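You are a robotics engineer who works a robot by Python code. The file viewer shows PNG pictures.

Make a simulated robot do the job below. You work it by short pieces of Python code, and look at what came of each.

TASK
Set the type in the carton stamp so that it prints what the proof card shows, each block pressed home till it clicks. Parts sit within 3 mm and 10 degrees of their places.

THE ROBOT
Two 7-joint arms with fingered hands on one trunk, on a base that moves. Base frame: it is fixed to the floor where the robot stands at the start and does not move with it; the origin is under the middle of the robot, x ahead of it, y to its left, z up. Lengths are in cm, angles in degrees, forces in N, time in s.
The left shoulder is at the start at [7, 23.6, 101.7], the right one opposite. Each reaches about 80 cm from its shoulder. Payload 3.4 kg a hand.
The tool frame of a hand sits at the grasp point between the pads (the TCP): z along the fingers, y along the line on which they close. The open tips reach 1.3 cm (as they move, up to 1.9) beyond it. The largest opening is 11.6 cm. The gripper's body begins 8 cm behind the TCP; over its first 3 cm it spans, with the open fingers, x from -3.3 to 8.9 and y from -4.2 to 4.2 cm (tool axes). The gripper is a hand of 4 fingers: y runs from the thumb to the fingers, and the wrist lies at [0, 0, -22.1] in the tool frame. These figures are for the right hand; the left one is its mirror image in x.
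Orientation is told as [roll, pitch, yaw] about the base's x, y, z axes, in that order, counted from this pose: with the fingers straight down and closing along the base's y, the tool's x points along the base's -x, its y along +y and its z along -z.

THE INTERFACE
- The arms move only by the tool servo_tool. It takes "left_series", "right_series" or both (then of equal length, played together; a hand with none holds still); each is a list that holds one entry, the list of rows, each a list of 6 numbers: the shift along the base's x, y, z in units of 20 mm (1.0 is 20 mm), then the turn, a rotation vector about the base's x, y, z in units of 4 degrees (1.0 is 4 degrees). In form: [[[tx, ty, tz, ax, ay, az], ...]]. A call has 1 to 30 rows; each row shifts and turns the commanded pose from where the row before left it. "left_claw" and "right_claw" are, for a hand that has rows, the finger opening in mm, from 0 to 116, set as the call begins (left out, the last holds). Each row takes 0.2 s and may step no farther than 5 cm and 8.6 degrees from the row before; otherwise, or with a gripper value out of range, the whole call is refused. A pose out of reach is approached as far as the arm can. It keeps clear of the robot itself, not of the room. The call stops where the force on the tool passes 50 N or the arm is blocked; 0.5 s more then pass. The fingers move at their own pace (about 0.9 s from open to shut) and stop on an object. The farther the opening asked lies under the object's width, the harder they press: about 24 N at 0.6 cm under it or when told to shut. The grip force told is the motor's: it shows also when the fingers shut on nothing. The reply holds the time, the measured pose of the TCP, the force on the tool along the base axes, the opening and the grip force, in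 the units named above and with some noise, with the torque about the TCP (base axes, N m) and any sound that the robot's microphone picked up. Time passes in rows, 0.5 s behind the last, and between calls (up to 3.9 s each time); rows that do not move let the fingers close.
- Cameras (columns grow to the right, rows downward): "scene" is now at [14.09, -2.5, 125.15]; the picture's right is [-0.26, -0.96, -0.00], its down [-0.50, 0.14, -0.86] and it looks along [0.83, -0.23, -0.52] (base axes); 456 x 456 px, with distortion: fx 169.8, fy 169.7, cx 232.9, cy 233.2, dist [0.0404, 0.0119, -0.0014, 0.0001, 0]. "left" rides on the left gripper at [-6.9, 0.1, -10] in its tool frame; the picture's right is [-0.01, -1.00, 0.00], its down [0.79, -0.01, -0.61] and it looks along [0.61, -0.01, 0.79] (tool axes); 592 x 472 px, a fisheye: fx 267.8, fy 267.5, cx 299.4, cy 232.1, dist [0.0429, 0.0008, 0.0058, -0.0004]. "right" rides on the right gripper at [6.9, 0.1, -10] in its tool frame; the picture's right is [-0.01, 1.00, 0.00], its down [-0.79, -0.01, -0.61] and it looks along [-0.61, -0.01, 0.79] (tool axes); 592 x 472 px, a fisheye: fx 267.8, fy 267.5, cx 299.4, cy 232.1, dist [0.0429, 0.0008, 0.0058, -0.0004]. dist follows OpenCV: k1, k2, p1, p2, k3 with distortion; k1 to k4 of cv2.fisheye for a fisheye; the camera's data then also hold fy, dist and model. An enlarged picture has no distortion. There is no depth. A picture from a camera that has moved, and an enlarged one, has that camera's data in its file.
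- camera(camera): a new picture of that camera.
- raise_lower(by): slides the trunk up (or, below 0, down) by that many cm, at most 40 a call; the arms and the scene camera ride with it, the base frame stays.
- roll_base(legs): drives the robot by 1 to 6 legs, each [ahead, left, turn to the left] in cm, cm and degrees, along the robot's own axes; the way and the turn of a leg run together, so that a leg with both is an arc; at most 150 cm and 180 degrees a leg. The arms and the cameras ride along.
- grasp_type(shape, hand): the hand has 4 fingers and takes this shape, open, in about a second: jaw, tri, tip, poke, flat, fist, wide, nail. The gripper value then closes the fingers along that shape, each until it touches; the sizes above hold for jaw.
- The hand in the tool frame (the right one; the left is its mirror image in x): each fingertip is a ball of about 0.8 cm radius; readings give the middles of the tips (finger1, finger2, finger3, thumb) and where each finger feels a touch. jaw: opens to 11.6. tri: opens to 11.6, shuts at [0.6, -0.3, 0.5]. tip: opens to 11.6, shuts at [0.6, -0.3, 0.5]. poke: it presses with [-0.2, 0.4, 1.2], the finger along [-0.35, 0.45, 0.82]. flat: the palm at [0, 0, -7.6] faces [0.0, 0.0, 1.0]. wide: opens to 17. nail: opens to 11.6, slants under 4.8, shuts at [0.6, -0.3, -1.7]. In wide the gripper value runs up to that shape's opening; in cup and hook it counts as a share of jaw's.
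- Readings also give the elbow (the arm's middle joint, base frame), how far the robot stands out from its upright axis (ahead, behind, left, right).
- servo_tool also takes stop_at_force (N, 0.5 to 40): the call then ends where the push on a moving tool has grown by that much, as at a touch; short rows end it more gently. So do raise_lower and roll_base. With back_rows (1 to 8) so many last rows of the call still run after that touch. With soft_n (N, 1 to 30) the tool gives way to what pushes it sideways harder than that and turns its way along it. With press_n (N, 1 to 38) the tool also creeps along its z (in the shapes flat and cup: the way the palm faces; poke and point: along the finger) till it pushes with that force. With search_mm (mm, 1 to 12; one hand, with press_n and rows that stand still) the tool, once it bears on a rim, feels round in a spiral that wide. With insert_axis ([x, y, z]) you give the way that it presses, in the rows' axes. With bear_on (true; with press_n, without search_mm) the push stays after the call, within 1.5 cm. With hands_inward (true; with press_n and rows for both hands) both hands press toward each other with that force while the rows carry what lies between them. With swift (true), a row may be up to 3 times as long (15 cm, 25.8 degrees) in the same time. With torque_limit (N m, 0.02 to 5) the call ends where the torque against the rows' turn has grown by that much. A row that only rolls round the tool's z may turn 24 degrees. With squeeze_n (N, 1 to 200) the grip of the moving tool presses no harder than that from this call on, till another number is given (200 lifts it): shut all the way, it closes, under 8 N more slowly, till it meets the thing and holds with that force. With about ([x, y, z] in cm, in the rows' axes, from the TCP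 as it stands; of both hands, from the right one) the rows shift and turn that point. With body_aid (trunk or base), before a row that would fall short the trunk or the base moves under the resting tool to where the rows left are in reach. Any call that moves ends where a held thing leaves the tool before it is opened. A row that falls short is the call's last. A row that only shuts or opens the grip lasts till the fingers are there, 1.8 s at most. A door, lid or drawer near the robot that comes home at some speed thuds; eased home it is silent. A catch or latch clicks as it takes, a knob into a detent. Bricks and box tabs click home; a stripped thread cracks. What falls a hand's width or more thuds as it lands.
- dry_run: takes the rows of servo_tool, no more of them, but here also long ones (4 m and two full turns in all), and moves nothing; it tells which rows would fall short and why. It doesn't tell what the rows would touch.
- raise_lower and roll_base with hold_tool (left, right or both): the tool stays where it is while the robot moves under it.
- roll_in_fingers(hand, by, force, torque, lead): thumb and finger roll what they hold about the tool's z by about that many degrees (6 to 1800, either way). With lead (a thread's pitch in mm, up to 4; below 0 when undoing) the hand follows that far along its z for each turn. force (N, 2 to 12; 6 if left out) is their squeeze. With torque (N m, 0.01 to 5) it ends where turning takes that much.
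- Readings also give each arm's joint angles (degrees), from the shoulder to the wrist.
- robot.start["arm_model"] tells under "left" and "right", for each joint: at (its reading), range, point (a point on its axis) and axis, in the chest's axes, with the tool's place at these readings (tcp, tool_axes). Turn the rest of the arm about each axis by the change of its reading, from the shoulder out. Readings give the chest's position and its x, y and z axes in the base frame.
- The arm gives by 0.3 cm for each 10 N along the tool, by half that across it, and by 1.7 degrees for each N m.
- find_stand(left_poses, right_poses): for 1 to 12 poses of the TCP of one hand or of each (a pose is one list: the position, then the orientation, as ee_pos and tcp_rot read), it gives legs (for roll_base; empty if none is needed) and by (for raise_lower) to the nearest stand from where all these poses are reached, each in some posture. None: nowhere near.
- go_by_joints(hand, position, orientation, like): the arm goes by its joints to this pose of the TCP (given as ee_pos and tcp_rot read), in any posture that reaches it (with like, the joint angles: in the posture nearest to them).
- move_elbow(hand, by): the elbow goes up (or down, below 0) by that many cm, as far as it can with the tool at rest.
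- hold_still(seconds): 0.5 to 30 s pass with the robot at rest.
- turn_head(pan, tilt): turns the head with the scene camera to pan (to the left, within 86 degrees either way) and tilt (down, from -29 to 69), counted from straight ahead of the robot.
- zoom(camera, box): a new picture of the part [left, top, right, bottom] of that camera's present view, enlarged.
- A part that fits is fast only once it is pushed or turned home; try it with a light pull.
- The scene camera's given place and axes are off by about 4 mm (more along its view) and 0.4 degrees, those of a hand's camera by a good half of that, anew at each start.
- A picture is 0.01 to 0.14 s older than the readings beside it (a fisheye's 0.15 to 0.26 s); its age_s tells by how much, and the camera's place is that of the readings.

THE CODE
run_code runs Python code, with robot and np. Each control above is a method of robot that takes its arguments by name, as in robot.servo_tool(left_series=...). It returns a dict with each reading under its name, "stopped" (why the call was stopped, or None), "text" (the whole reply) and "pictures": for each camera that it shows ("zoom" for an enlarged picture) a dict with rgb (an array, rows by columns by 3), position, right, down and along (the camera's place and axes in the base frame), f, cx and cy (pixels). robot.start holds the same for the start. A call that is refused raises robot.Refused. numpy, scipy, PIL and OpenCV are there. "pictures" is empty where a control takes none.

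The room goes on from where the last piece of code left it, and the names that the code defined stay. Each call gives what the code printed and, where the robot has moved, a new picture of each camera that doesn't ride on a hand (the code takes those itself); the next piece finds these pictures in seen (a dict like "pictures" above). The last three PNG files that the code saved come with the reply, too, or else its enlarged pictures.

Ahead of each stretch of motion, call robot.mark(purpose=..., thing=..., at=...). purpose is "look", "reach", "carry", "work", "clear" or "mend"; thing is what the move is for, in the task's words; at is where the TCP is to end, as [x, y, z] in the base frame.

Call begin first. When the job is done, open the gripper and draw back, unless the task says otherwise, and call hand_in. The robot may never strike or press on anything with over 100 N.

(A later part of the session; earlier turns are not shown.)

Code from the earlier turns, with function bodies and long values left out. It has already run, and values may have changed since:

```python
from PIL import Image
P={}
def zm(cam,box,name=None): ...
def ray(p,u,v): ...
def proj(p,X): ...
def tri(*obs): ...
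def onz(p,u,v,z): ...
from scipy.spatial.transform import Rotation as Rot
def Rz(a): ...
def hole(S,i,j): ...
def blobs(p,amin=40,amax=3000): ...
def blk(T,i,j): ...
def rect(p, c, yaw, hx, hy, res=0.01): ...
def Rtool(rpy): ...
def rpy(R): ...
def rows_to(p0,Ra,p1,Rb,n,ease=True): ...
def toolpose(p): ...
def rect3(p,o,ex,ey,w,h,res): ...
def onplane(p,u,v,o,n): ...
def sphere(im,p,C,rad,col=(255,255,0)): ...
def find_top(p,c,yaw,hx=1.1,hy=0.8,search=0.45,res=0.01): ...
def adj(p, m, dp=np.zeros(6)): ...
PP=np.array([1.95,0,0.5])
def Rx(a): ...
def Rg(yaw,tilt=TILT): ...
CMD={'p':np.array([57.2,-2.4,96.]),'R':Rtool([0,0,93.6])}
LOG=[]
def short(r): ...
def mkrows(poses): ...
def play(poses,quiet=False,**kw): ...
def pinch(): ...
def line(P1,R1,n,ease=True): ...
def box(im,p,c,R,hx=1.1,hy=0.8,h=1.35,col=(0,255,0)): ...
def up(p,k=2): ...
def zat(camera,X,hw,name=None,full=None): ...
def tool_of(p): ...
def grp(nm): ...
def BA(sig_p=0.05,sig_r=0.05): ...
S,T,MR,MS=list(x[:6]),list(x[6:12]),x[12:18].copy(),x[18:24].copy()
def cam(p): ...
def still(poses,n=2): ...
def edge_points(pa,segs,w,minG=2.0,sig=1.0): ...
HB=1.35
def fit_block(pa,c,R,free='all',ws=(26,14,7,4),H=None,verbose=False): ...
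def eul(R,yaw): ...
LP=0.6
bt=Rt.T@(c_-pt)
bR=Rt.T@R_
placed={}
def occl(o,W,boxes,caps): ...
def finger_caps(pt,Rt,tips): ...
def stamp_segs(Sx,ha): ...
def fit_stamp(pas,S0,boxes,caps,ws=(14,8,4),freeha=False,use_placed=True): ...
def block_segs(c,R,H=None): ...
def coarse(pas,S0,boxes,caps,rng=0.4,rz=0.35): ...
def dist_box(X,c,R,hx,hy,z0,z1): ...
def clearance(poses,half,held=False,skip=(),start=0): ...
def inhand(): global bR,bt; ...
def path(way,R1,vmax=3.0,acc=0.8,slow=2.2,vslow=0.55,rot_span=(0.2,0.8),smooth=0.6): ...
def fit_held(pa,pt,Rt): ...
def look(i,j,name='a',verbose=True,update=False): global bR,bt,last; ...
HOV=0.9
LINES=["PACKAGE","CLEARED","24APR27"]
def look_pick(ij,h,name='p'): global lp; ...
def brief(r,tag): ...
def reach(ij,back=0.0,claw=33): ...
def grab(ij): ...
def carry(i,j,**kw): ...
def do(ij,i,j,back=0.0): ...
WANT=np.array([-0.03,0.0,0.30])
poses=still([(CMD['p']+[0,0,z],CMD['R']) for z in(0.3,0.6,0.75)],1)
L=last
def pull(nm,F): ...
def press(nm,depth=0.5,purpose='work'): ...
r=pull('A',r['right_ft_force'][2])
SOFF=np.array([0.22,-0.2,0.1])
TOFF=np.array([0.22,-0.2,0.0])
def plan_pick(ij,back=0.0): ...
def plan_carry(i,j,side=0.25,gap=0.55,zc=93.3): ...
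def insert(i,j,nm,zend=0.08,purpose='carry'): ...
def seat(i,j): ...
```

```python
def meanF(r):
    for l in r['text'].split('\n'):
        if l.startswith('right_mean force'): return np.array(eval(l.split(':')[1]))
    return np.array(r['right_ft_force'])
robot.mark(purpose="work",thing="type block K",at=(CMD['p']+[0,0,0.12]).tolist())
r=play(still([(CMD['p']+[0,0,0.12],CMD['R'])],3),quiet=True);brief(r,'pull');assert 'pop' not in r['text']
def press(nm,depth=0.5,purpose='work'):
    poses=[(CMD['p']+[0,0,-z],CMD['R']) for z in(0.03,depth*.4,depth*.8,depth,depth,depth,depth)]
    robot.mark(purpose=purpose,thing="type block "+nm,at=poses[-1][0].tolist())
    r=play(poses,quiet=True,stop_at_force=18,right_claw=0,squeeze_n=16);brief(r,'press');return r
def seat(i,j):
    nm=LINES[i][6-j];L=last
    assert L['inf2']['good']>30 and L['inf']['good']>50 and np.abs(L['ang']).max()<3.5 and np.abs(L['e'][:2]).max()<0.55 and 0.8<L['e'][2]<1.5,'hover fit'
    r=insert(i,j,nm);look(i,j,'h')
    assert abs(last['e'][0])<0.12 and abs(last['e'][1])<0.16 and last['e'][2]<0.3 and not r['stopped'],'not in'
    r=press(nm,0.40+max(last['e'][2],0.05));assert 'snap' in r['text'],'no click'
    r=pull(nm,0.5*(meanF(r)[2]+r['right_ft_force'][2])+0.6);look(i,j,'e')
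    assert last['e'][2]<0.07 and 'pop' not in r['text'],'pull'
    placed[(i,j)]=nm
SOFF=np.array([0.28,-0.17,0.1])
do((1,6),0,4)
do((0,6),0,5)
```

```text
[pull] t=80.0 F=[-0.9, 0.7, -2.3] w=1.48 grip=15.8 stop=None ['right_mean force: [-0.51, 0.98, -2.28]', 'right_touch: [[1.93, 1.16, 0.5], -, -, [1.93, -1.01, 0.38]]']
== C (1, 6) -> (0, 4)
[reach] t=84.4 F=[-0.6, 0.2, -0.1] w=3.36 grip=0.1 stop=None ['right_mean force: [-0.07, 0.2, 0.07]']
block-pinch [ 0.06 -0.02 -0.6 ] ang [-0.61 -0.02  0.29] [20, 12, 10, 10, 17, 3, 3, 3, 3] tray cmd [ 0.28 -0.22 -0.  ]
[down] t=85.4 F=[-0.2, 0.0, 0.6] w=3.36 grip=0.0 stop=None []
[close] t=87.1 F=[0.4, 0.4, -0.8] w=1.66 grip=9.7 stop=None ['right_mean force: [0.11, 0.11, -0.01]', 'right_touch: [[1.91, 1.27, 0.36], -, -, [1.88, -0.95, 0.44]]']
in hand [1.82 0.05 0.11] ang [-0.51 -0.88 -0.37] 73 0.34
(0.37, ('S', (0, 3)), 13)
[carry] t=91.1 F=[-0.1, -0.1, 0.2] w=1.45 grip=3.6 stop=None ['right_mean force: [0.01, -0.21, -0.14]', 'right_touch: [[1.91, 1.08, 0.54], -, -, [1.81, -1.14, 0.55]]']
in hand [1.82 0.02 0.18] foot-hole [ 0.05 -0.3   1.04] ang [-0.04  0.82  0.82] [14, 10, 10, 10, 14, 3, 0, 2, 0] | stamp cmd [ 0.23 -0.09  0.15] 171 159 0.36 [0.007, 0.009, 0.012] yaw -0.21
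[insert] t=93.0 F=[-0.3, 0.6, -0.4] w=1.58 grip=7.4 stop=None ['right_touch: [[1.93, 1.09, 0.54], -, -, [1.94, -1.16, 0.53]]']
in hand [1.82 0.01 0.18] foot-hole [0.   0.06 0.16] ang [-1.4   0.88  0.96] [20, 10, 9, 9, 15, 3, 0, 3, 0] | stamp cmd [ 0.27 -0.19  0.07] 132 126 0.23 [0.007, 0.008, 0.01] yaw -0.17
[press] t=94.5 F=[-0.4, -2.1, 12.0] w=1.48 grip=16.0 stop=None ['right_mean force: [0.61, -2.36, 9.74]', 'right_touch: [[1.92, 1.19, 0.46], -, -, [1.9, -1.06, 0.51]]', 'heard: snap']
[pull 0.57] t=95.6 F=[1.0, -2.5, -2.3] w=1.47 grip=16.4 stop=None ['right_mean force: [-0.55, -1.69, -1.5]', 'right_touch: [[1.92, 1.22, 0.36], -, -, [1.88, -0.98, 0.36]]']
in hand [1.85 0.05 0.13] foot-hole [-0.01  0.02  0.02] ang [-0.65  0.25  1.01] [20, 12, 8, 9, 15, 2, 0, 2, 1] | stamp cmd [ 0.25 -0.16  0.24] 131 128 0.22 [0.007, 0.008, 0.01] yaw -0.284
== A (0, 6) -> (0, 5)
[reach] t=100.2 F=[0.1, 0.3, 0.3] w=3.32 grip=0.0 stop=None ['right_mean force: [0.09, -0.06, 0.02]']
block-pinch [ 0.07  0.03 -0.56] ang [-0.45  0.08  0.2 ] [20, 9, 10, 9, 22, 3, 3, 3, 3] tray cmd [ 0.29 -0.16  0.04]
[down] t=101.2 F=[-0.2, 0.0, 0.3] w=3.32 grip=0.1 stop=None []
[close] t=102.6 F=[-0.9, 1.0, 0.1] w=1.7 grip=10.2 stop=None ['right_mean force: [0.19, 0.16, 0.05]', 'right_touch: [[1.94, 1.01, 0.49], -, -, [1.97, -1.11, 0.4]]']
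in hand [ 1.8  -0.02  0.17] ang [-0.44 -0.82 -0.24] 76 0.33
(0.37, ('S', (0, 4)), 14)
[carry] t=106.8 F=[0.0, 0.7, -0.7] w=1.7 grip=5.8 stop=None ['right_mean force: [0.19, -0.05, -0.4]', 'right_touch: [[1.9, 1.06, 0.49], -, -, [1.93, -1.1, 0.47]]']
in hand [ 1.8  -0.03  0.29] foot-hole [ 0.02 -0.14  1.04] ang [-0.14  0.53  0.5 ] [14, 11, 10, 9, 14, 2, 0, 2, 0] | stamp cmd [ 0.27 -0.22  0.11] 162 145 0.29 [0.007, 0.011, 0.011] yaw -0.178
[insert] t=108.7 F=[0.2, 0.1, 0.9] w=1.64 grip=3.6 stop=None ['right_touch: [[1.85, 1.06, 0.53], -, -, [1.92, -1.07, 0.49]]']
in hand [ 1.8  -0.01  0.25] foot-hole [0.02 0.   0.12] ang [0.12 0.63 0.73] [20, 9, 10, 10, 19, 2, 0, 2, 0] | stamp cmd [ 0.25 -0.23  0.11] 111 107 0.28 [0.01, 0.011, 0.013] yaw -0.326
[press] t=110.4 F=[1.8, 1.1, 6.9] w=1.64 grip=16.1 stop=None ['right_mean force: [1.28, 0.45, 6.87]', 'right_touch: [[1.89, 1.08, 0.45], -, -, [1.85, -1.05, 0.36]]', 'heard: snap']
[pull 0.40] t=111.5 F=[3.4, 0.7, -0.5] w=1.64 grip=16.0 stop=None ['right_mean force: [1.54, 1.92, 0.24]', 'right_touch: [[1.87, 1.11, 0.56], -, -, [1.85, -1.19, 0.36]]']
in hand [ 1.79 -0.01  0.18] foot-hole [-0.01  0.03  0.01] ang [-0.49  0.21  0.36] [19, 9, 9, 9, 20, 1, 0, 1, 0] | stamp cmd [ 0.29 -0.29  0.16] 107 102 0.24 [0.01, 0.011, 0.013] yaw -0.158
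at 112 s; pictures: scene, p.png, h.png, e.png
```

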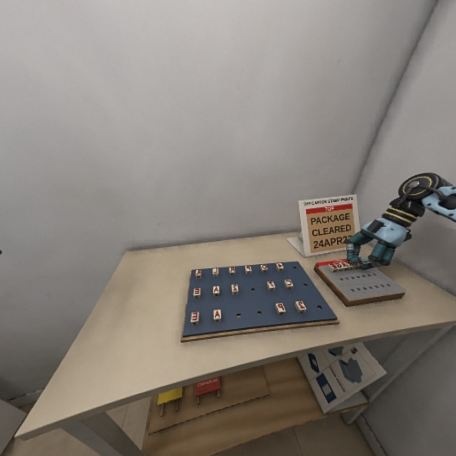

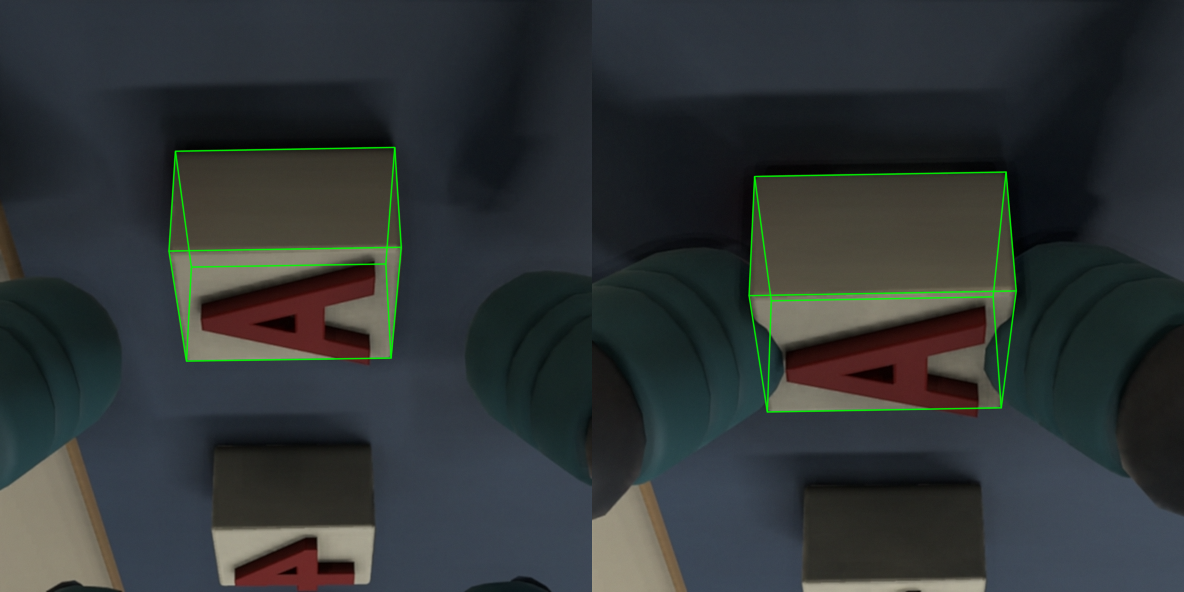

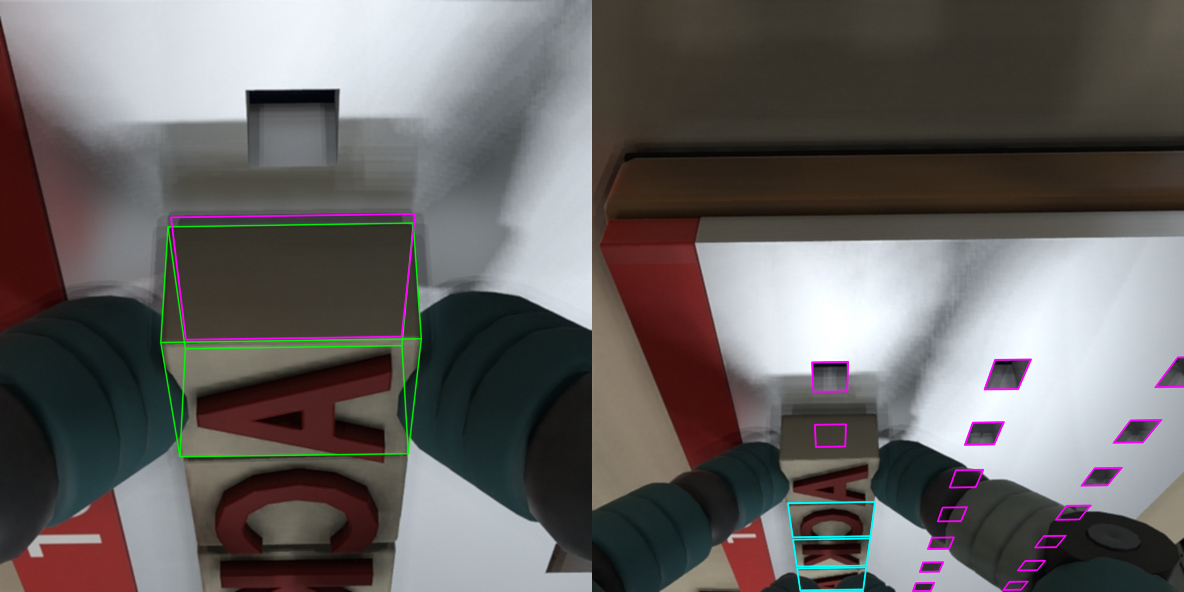

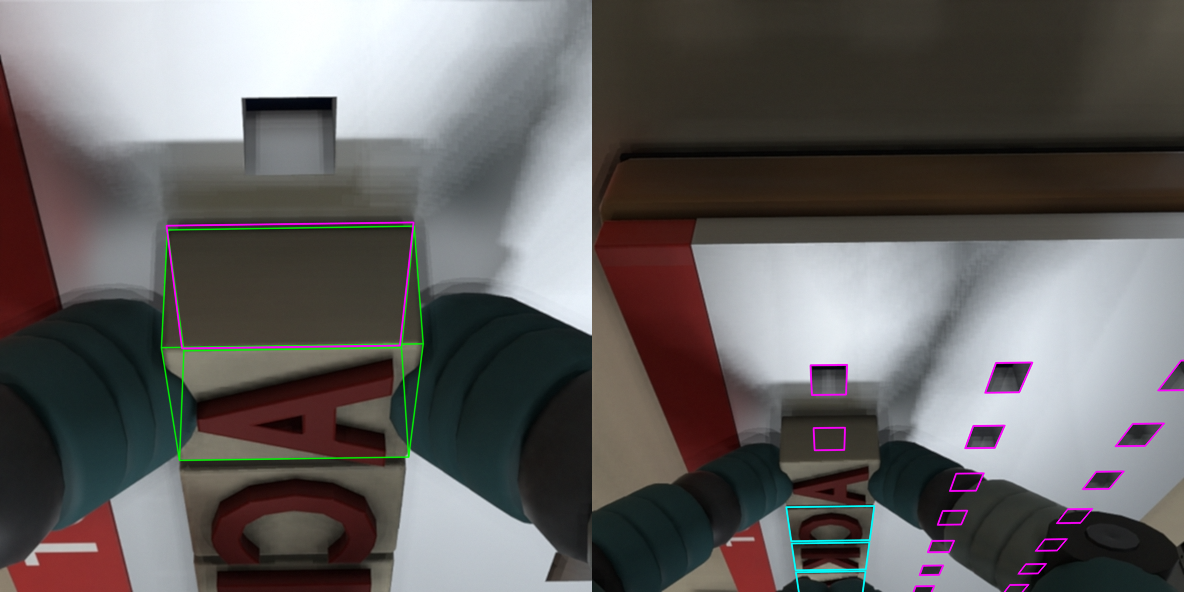

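```python
def pull2(nm,r):
    f=meanF(r)[2]
    if f>-0.8 and 'pop' not in r['text']:
        d=float(min((f+1.7)/23,0.2));robot.mark(purpose="work",thing="type block "+nm,at=(CMD['p']+[0,0,d]).tolist())
        r=play(still([(CMD['p']+[0,0,d],CMD['R'])],3),quiet=True);brief(r,'pull+%.2f'%d)
    return r
r=pull2('A',LOG[-1][1]);assert 'pop' not in r['text']
L=last;pw=cam(L['pw']);o=L['Hf'](1,3)
for u,v in[(120,243),(350,241),(560,238),(103,243),(140,380)]: print(L['Rs'].T@(onplane(pw,u,v,o,L['Rs'][:,2])-o))
p1=adj(P['r1_stamp'],MR)
for u,v in[(38,142),(540,173),(213,510)]: print(Rz(S[3]).T@(onz(p1,u,v,S[2])-np.array(S[:3])))
def seat(i,j):
    nm=LINES[i][6-j];L=last
    assert L['inf2']['good']>30 and L['inf']['good']>50 and np.abs(L['ang']).max()<3.5 and np.abs(L['e'][:2]).max()<0.55 and 0.8<L['e'][2]<1.5,'hover fit'
    r=insert(i,j,nm);look(i,j,'h')
    assert abs(last['e'][0])<0.12 and abs(last['e'][1])<0.16 and last['e'][2]<0.3 and not r['stopped'],'not in'
    r=press(nm,0.40+max(last['e'][2],0.05));assert 'snap' in r['text'],'no click'
    F=0.5*(meanF(r)[2]+r['right_ft_force'][2])
    r=pull(nm,0.5*F+5.4);r=pull2(nm,r);look(i,j,'e')
    assert last['e'][2]<0.07 and 'pop' not in r['text'],'pull'
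    placed[(i,j)]=nm
do((2,4),0,6)
```

```text
[pull+0.08] t=112.8 F=[-0.8, 1.0, -3.4] w=1.64 grip=16.2 stop=None ['right_mean force: [0.57, 1.72, -2.74]', 'right_touch: [[1.89, 1.11, 0.48], -, -, [1.87, -1.15, 0.44]]']
[ 5.67 -7.83  0.  ]
[ 1.95 -7.81 -0.  ]
[-1.44 -7.82 -0.  ]
[ 5.94 -7.83 -0.  ]
[ 5.85 -5.2  -0.  ]
[-5.89 -7.63  0.  ]
[-5.91  7.95  0.  ]
[ 6.13 -7.59  0.  ]
== P (2, 4) -> (0, 6)
[reach] t=118.3 F=[0.0, 0.2, 0.7] w=3.36 grip=0.0 stop=None ['right_mean force: [0.02, 0.12, 0.12]']
block-pinch [ 0.02 -0.07 -0.61] ang [-0.51 -0.01  0.27] [20, 14, 10, 9, 23, 3, 3, 3, 3] tray cmd [ 0.24 -0.27 -0.01]
[down] t=119.8 F=[0.4, -0.6, 1.0] w=3.36 grip=0.1 stop=None ['right_touch: [[2.26, 2.72, 1.37], -, -, -]']
[close] t=120.7 F=[-0.4, -0.2, 1.9] w=1.86 grip=8.6 stop=None ['right_mean force: [-0.44, -0.23, 1.13]', 'right_touch: [[2.09, 1.71, 1.01], -, -, [1.89, -1.12, 0.47]]']
in hand [1.7  0.05 0.16] ang [-0.69 -0.13  0.37] 84 0.32
(0.37, ('S', (0, 5)), 18)
[carry] t=126.6 F=[0.3, -0.6, 0.2] w=1.71 grip=5.0 stop=None ['right_mean force: [0.04, 0.18, -0.06]', 'right_touch: [[1.9, 1.13, 0.4], -, -, [1.93, -1.09, 0.45]]']
in hand [1.71 0.02 0.11] foot-hole [ 0.17 -0.26  1.15] ang [-0.16 -0.62 -0.12] [19, 8, 9, 10, 18, 2, 0, 2, 0] | stamp cmd [ 0.19 -0.17  0.16] 100 94 0.3 [0.008, 0.017, 0.016] yaw -0.55
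[insert] t=128.5 F=[1.1, -0.7, 1.5] w=1.75 grip=6.1 stop=None ['right_touch: [[1.91, 1.19, 0.41], -, -, [1.91, -1.18, 0.43]]']
in hand [ 1.7  -0.    0.08] foot-hole [-0.05  0.06  0.12] ang [-0.16 -0.11  0.49] [20, 11, 9, 10, 17, 3, 1, 3, 0] | stamp cmd [ 0.25 -0.23  0.14] 61 60 0.12 [0.023, 0.028, 0.024] yaw -0.481
[press] t=130.0 F=[1.0, -0.8, 9.9] w=1.65 grip=15.4 stop=None ['right_mean force: [1.45, -0.14, 10.36]', 'right_touch: [[1.96, 1.33, 0.7], -, -, [1.84, -1.26, 0.65]]', 'heard: snap']
[pull 0.53] t=131.1 F=[0.4, 2.8, -3.1] w=1.69 grip=16.0 stop=None ['right_mean force: [-0.02, 3.32, -2.02]', 'right_touch: [[1.91, 1.07, 0.42], -, -, [1.81, -1.05, 0.39]]']
in hand [1.67 0.02 0.1 ] foot-hole [-0.03  0.05  0.  ] ang [-0.26  0.38  1.47] [13, 13, 9, 9, 20, 1, 2, 1, 1] | stamp cmd [ 0.19 -0.2   0.26] 50 48 0.12 [0.023, 0.029, 0.027] yaw -0.441
at 131 s; pictures: scene, p.png, h.png, e.png
```

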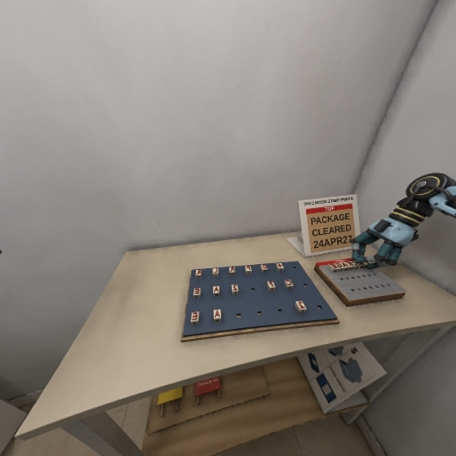

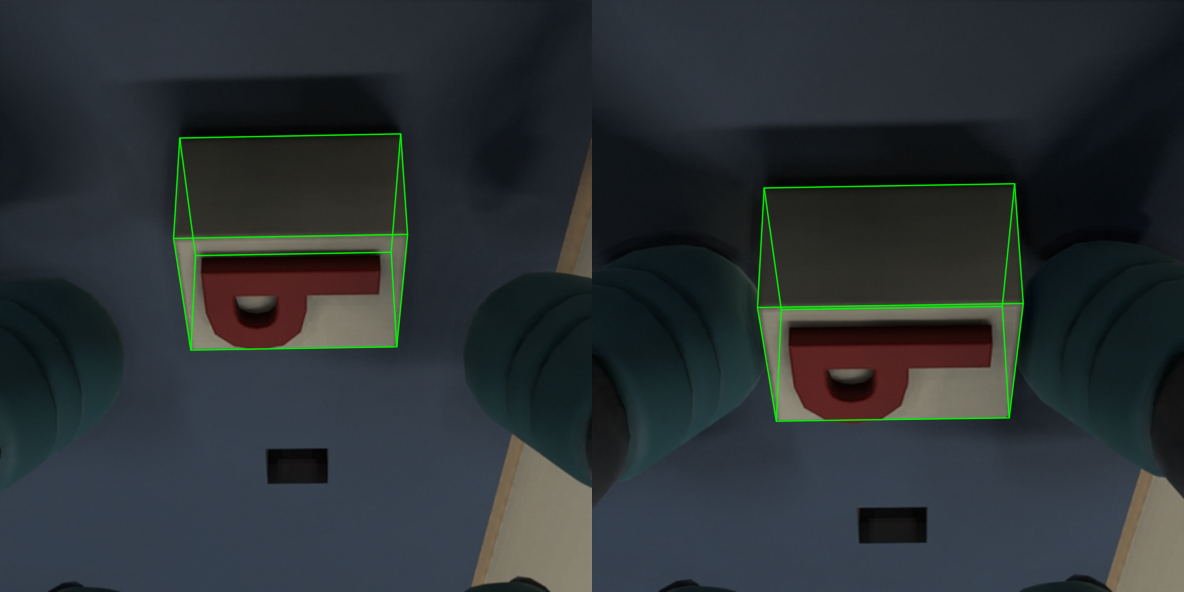

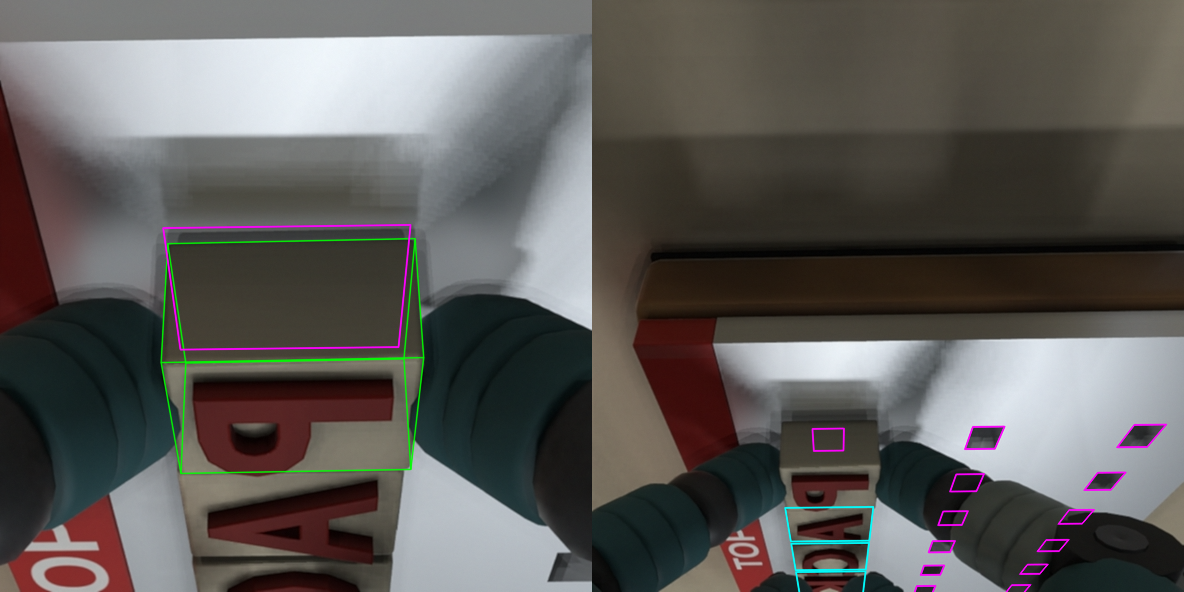

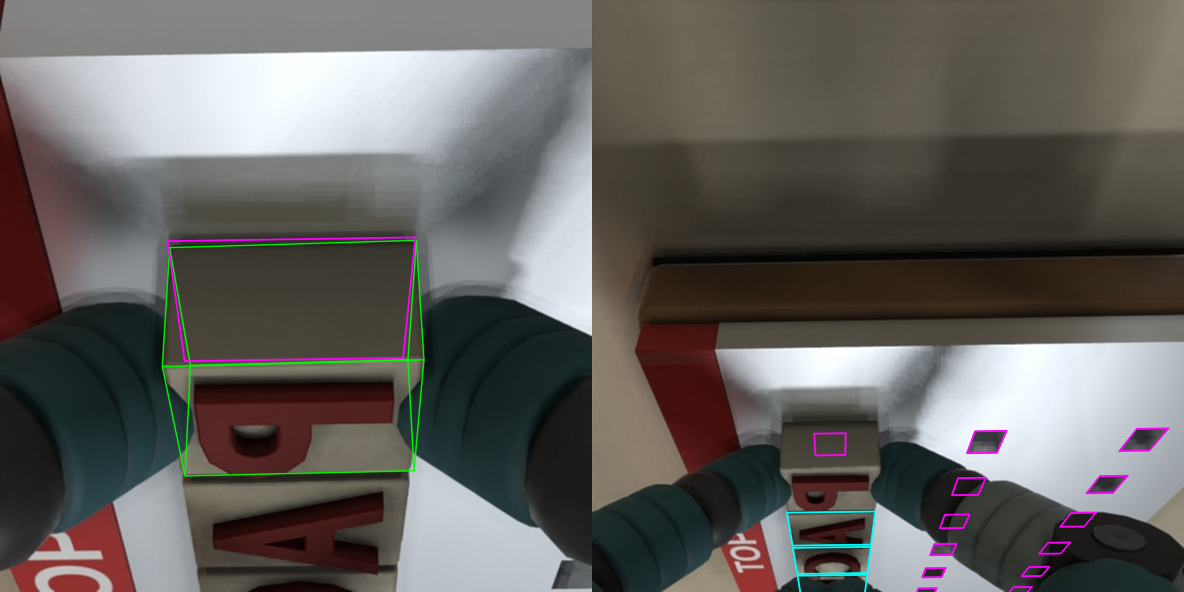

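```python
def stamp_segs(Sx,ha):
    R=Rz(Sx[3]);sg=[];o=np.array(Sx[:3])
    for i in range(3):
        for j in range(7):
            c=hole(Sx,i,j)
            if (i,j) in placed:
                V=lambda *v:c+R@np.array(v,float)+[0,0,HB]
                if (i,j+1) not in placed: sg+=[(V(-.9,-.8,0),V(.9,-.8,0),6,1,V(0,0,0))]
                # foot line of the near face on the plate
                if (i+1,j) not in placed: sg+=[(V(-1.1,-.6,0),V(-1.1,.6,0),5,1,V(0,0,0))]
            else:
                for e in([1,0,0],[-1,0,0],[0,1,0],[0,-1,0]):
                    e=R@np.array(e,float);tt=np.cross(e,[0,0,1]);sg.append((c+e*ha-tt*ha*.65,c+e*ha+tt*ha*.65,4,1,c+e*2*ha))
    V=lambda *v:o+R@np.array(v,float)
    for x0 in np.arange(-5.5,5.4,1.0): sg.append((V(x0,-7.82,0),V(x0+.8,-7.82,0),4,1,V(x0+.4,-7,0)))
    return sg
WANT=np.array([-0.03,0.0,0.24]);SOFF=np.array([0.24,-0.18,0.12]);TOFF=np.array([0.25,-0.2,0.0])
reach((0,4));grab((0,4))
p=zm('scene',[312,240,402,330],'s10');Image.fromarray(np.hstack([P['s1_stamp']['rgb'],p['rgb']])).resize((1600,800),Image.LANCZOS).save('a.png')
for nm in('s1_stamp','s10'):
    pa=adj(P[nm],MS);B=blobs(pa);W=np.array([onz(pa,u,v,S[2]) for u,v,_ in B]);dd=[]
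    for i in(1,2):
        for j in range(7):
            e=np.linalg.norm(W-hole(S,i,j),axis=1);k=e.argmin()
            if e[k]<0.6:dd.append((j,*(W[k]-hole(S,i,j))[:2]))
    dd=np.array(dd);print(nm,len(dd),dd[:,1:].mean(0),'yaw',np.degrees(np.polyfit(dd[:,0]*1.72,dd[:,1],1)[0]),P[nm]['position'])
```

```text
[reach] t=136.9 F=[0.1, 0.0, 0.7] w=3.3 grip=0.1 stop=None ['right_mean force: [0.08, -0.13, 0.19]']
block-pinch [-0.04 -0.09 -0.65] ang [-0.4   0.08  0.32] [20, 12, 10, 10, 14, 3, 3, 3, 3] tray cmd [ 0.22 -0.29  0.01]
[down] t=137.9 F=[-0.7, 0.6, 0.3] w=3.3 grip=0.1 stop=None []
[close] t=139.3 F=[-0.8, 0.5, -1.1] w=1.71 grip=11.7 stop=None ['right_mean force: [0.1, -0.01, 0.19]', 'right_touch: [[1.9, 1.1, 0.34], -, -, [1.82, -1.06, 0.44]]']
in hand [ 1.63 -0.01  0.23] ang [-0.72 -0.99 -0.14] 68 0.43
s1_stamp 14 [ 0.02 -0.01] yaw -0.04466557283855595 [ 33.07  -0.36 125.13]
s10 14 [ 0.01 -0.05] yaw -0.4674225290921054 [ 32.93  -0.29 125.18]
at 139 s; pictures: scene, p.png, s10.png, a.png
```

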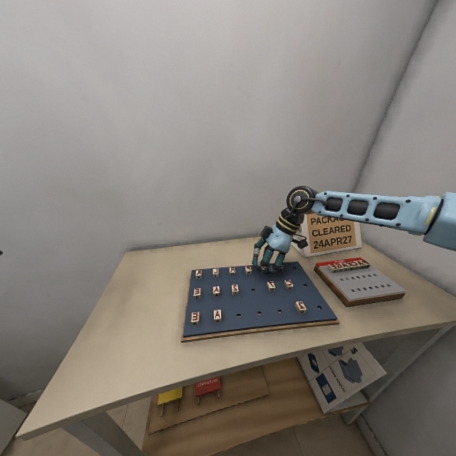

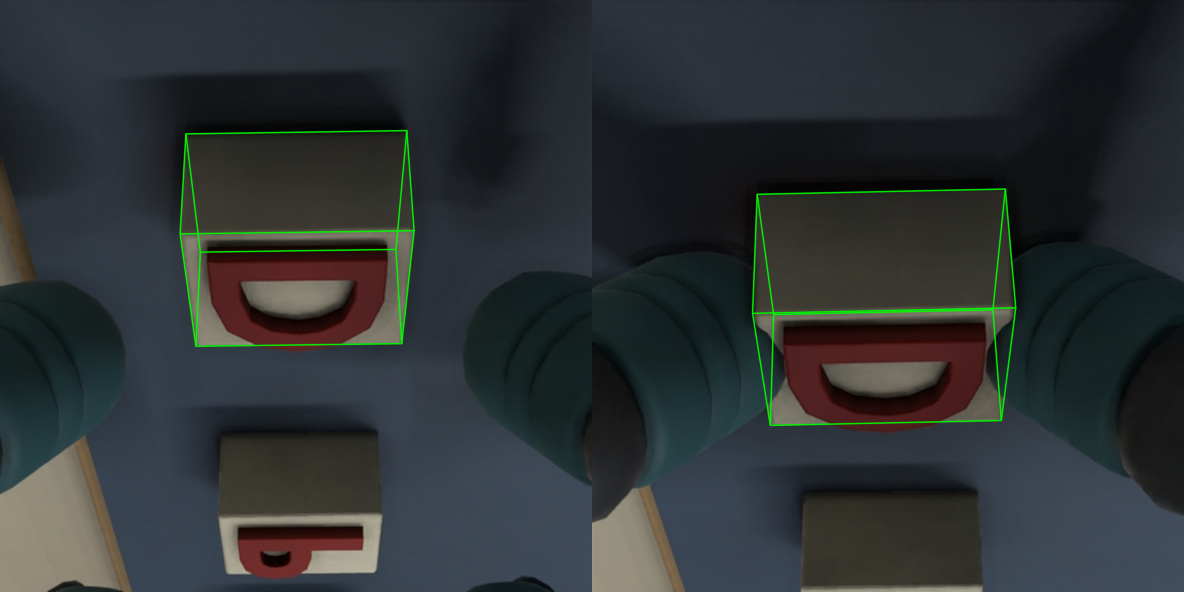

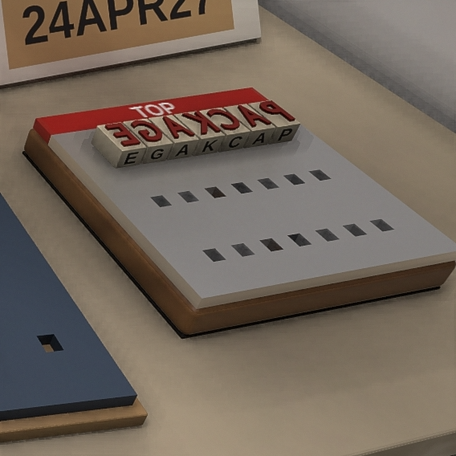

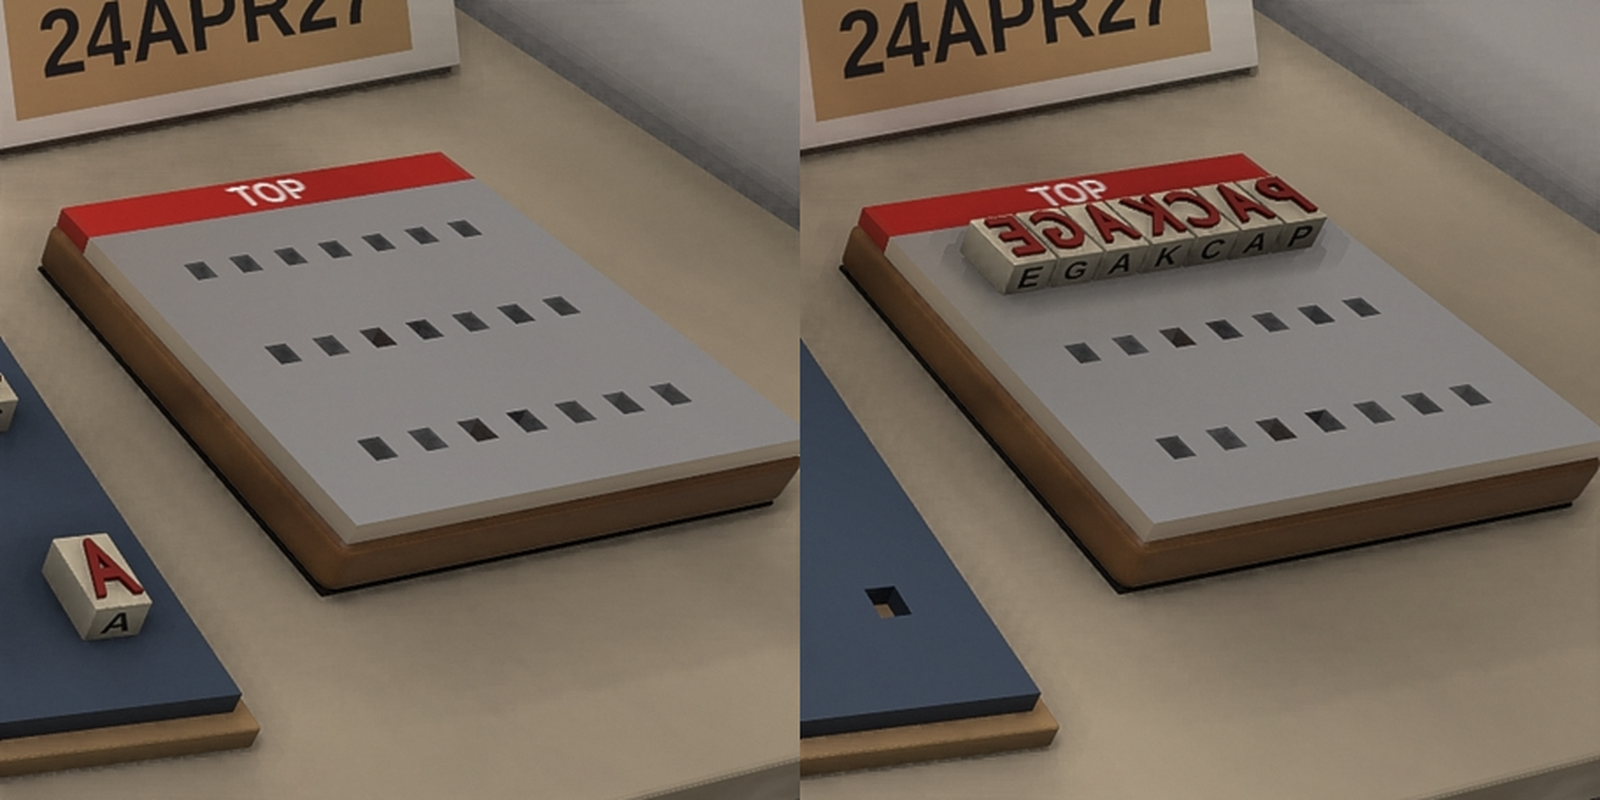

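```python
S[3]=8.2
carry(1,0)
def insert(i,j,nm,zend=0.08,purpose='carry',lim=3):
    L=last;peg=L['c']-L['R'][:,2]*(HB+LP*0.7);e=peg-L['Hf'](i,j);dxy=-e*[1,1,0];h=L['e'][2]
    zs=[h-0.08,h-0.2,0.62,0.38,max(0.16,zend+.06),zend];zs[1]=max(zs[1],0.78);zs[0]=max(zs[0],zs[1])
    poses=[(CMD['p']+dxy*k+[0,0,z-h],CMD['R']) for k,z in zip([.7,1,1,1,1,1],zs)]
    robot.mark(purpose=purpose,thing="type block "+nm,at=poses[-1][0].tolist())
    r=play(poses,quiet=True,stop_at_force=lim);brief(r,'insert');return r
L=last
assert L['inf2']['good']>30 and L['inf']['good']>50 and np.abs(L['ang']).max()<3.5 and np.abs(L['e'][:2]).max()<0.55 and 0.8<L['e'][2]<1.5,'hover fit'
r=insert(1,0,'D',zend=0.12,lim=4);look(1,0,'e');print(r['right_fingertips'])
zm('right',[190,110,330,250],'b');
```

```text
(0.39, ('S', (0, 0)), 14)
[carry] t=143.6 F=[-0.4, 0.7, -0.6] w=1.58 grip=4.1 stop=None ['right_mean force: [0.0, -0.04, 0.03]', 'right_touch: [[1.81, 1.09, 0.47], -, -, [1.78, -1.13, 0.46]]']
in hand [1.62 0.01 0.32] foot-hole [ 0.01 -0.01  1.05] ang [-0.07  0.58  0.22] [14, 12, 10, 9, 11, 1, 3, 1, 3] | stamp cmd [ 0.18 -0.13  0.14] 152 145 0.33 [0.003, 0.006, 0.012] yaw -0.036
[insert] t=145.3 F=[0.5, 0.3, 2.7] w=1.59 grip=3.4 stop=None ['right_touch: [[1.92, 1.16, 0.42], -, -, [1.86, -1.43, 0.51]]']
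in hand [ 1.63 -0.03  0.31] foot-hole [-0.04  0.    0.16] ang [0.37 0.36 0.41] [20, 12, 10, 8, 14, 1, 2, 1, 1] | stamp cmd [ 0.27 -0.12  0.12] 150 147 0.34 [0.003, 0.005, 0.01] yaw -0.023
[[1.87, 1.67, 0.5], [-1.82, 1.05, 0.24], [-1.89, -1.17, 0.3], [1.79, -1.63, 0.48]]
at 145 s; pictures: scene, h.png, e.png, b.png
```

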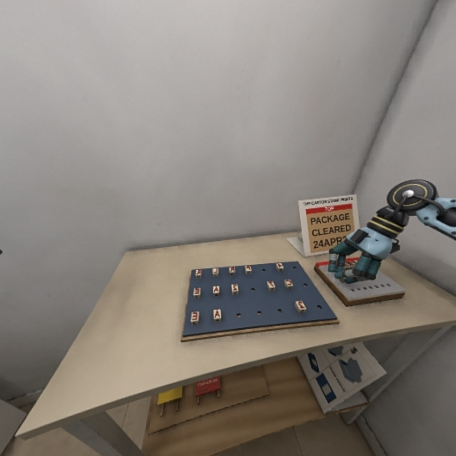

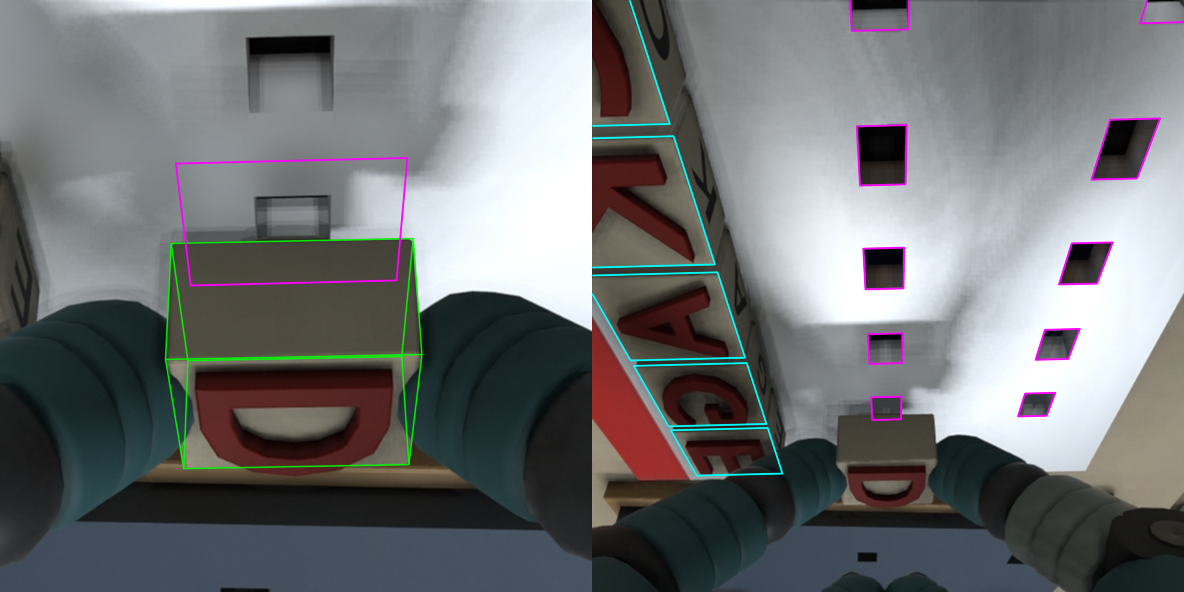

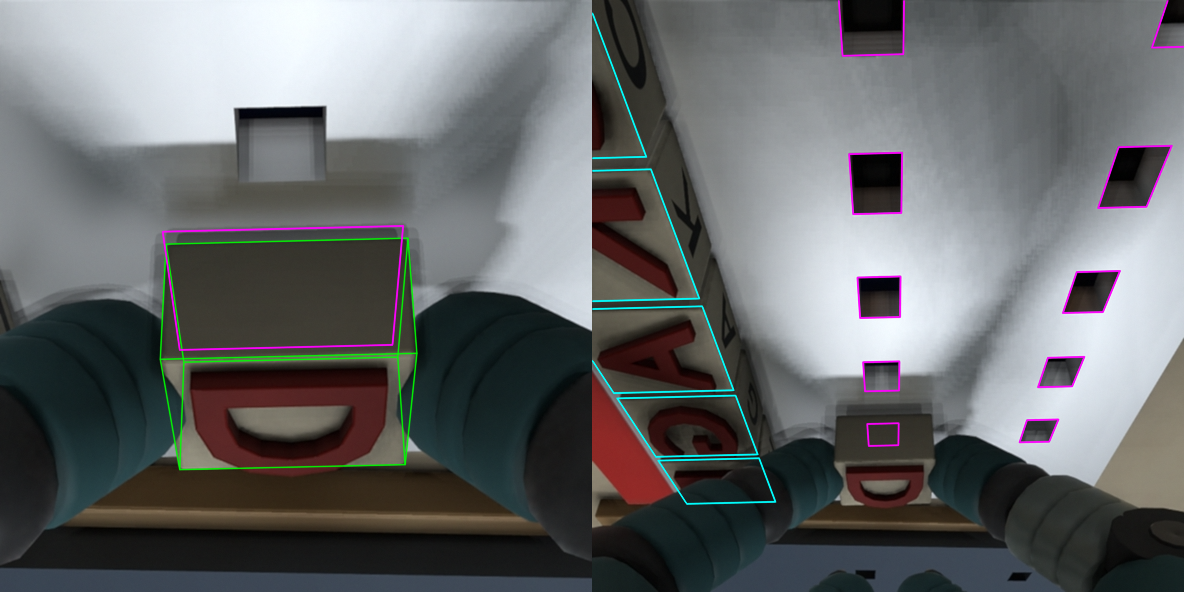

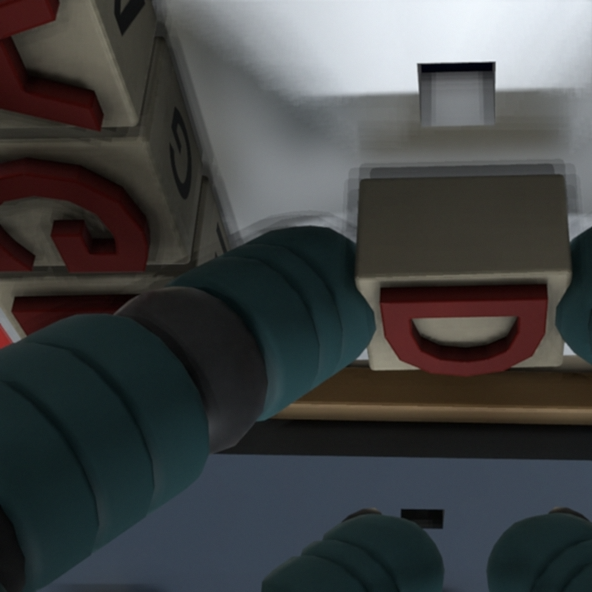

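```python
r=press('D',0.5);print(r['right_fingertips']);look(1,0,'e');
```

```text
[press] t=147.1 F=[-0.8, -0.7, 8.0] w=1.53 grip=16.3 stop=None ['right_mean force: [0.62, -0.54, 7.72]', 'right_touch: [[1.88, 1.08, 0.52], -, -, [1.84, -1.49, 0.3]]', 'heard: snap']
[[1.9, 1.65, 0.5], [-1.95, 0.52, -0.01], [-1.92, -0.6, 0.0], [1.83, -1.62, 0.42]]
in hand [ 1.61 -0.02  0.25] foot-hole [-0.01  0.03  0.01] ang [-0.27 -0.07  0.3 ] [19, 12, 9, 6, 10, 0, 0, 0, 0] | stamp cmd [ 0.25 -0.18 -0.17] 139 135 0.3 [0.003, 0.005, 0.009] yaw -0.029
at 147 s; pictures: scene, e.png
```

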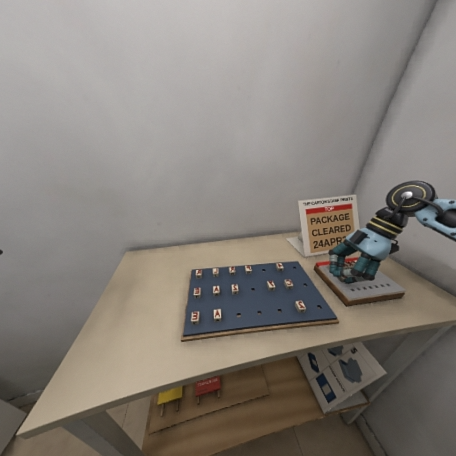

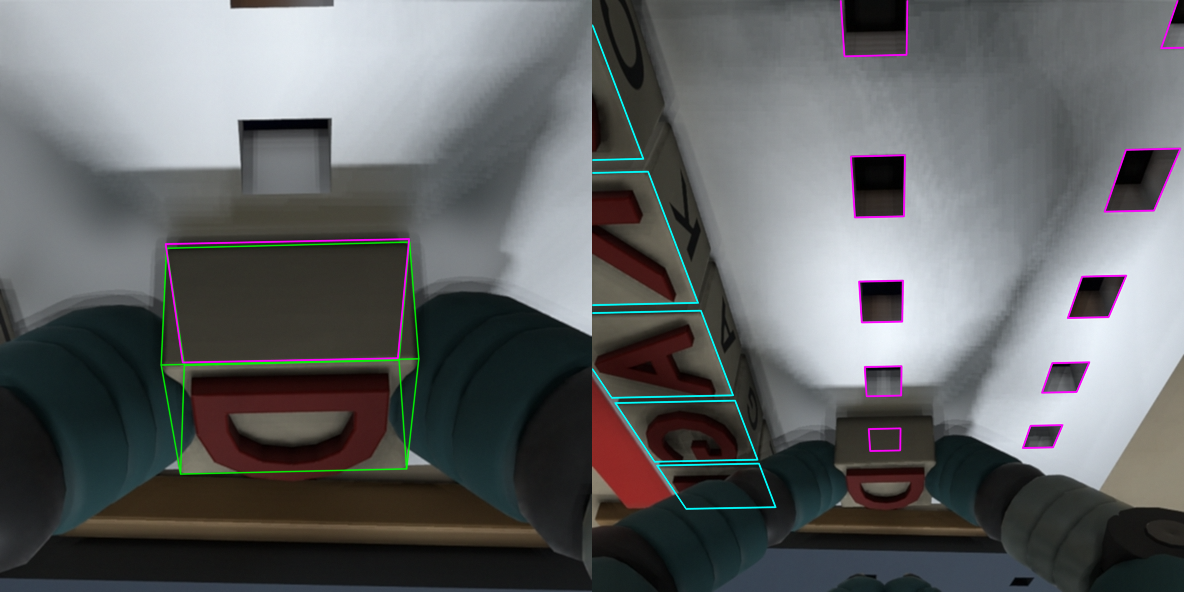

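```python
def pullc(nm,up_):
    poses=[(CMD['p']+[0,0,z],CMD['R']) for z in(up_*.7,up_,up_,up_,up_)]
    robot.mark(purpose="work",thing="type block "+nm,at=poses[-1][0].tolist())
    r=play(poses,quiet=True);brief(r,'pull %.2f'%up_);return r
r=pullc('D',0.39);look(1,0,'e');print(r['right_fingertips'])
assert 'pop' not in r['text']
placed[(1,0)]='D'
sh=Rz(S[3])@[-0.33,0,0]
poses=[(CMD['p']+sh+[0,0,z],CMD['R']) for z in(0,0,0)]
robot.mark(purpose="clear",thing="type block D",at=poses[-1][0].tolist())
r=play(poses,quiet=True,right_claw=25);brief(r,'open');print(r['right_fingertips'])
zm('right',[190,110,370,250],'b');
```

```text
[pull 0.39] t=148.2 F=[-0.5, 0.5, 0.0] w=1.54 grip=16.0 stop=None ['right_mean force: [-0.5, 0.16, 0.56]', 'right_touch: [[1.91, 1.1, 0.52], -, -, [1.79, -1.41, 0.41]]']
in hand [ 1.63 -0.03  0.28] foot-hole [-0.04  0.02  0.02] ang [-0.18  1.32  1.88] [19, 13, 6, 9, 12, 0, 1, 1, 1] | stamp cmd [ 0.25 -0.17  0.17] 135 132 0.29 [0.003, 0.005, 0.01] yaw -0.018
[[1.9, 1.65, 0.5], [-1.95, 0.52, -0.01], [-1.92, -0.6, 0.0], [1.83, -1.62, 0.42]]
[open] t=149.1 F=[-0.1, -0.7, 2.8] w=2.27 grip=0.0 stop=None ['right_mean force: [1.11, -0.39, 1.22]', 'right_touch: [-, -, -, [1.88, -2.42, 0.19]]', 'heard: pop']
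[[1.86, 2.01, 0.42], [-1.87, 0.91, 0.08], [-1.92, -1.19, 0.1], [1.81, -2.07, 0.5]]
at 149 s; pictures: scene, e.png, b.png
```

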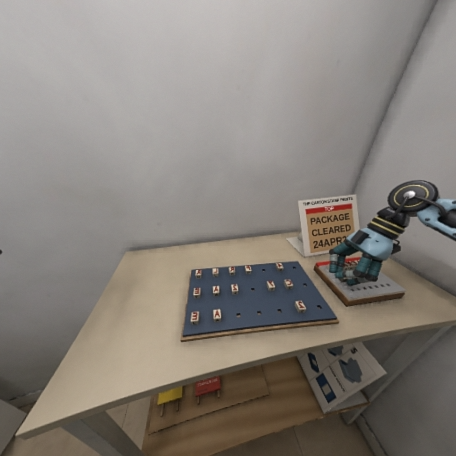

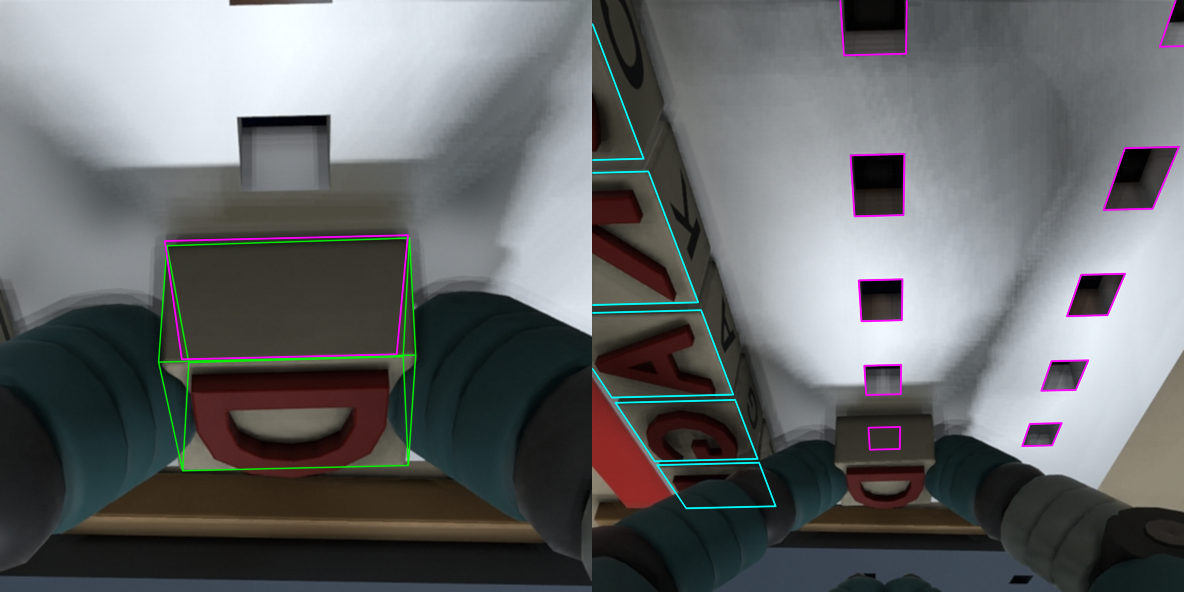

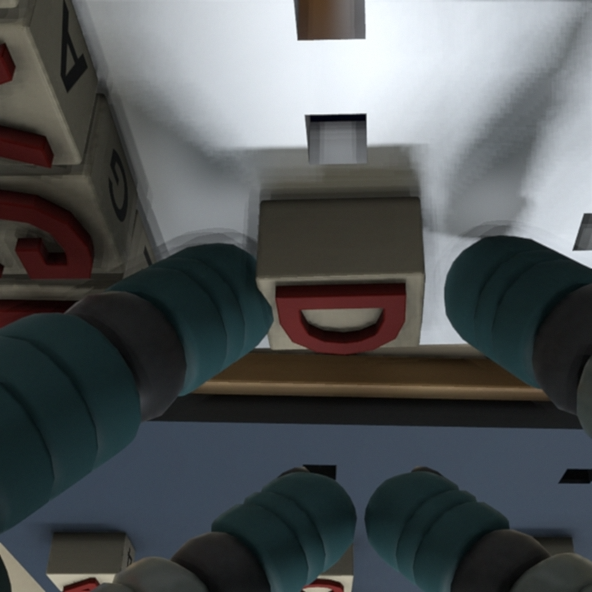

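```python
del placed[(1,0)]
pf=zm('right',[240,100,360,220]);pt,Rt=tool_of(pf)
bt_old=bt.copy();bt=bt+[0,-0.33,0]
look(1,0,'e')
p=zm('right',[190,110,280,200],'b');q=up(cam(p),1.6);im=q['rgb']
for j in range(3): box(im,q,last['Hf'](0,j)+[0,0,HB],last['Rs'],col=(0,255,255))
Image.fromarray(im).save('b.png')
zat('scene',hole(S,0,0)+[-1.5,0,1],18,'s11');Image.fromarray(up(P['s11'],1.6)['rgb']).save('c.png')
```

```text
in hand [ 1.66 -0.31  0.33] foot-hole [-0.01  0.06  0.05] ang [1.26 0.02 0.49] [16, 14, 8, 10, 4, 1, 0, 0, 0] | stamp cmd [ 0.2  -0.19  0.09] 135 134 0.26 [0.003, 0.004, 0.01] yaw 0.007
at 149 s; pictures: e.png, b.png, c.png
```

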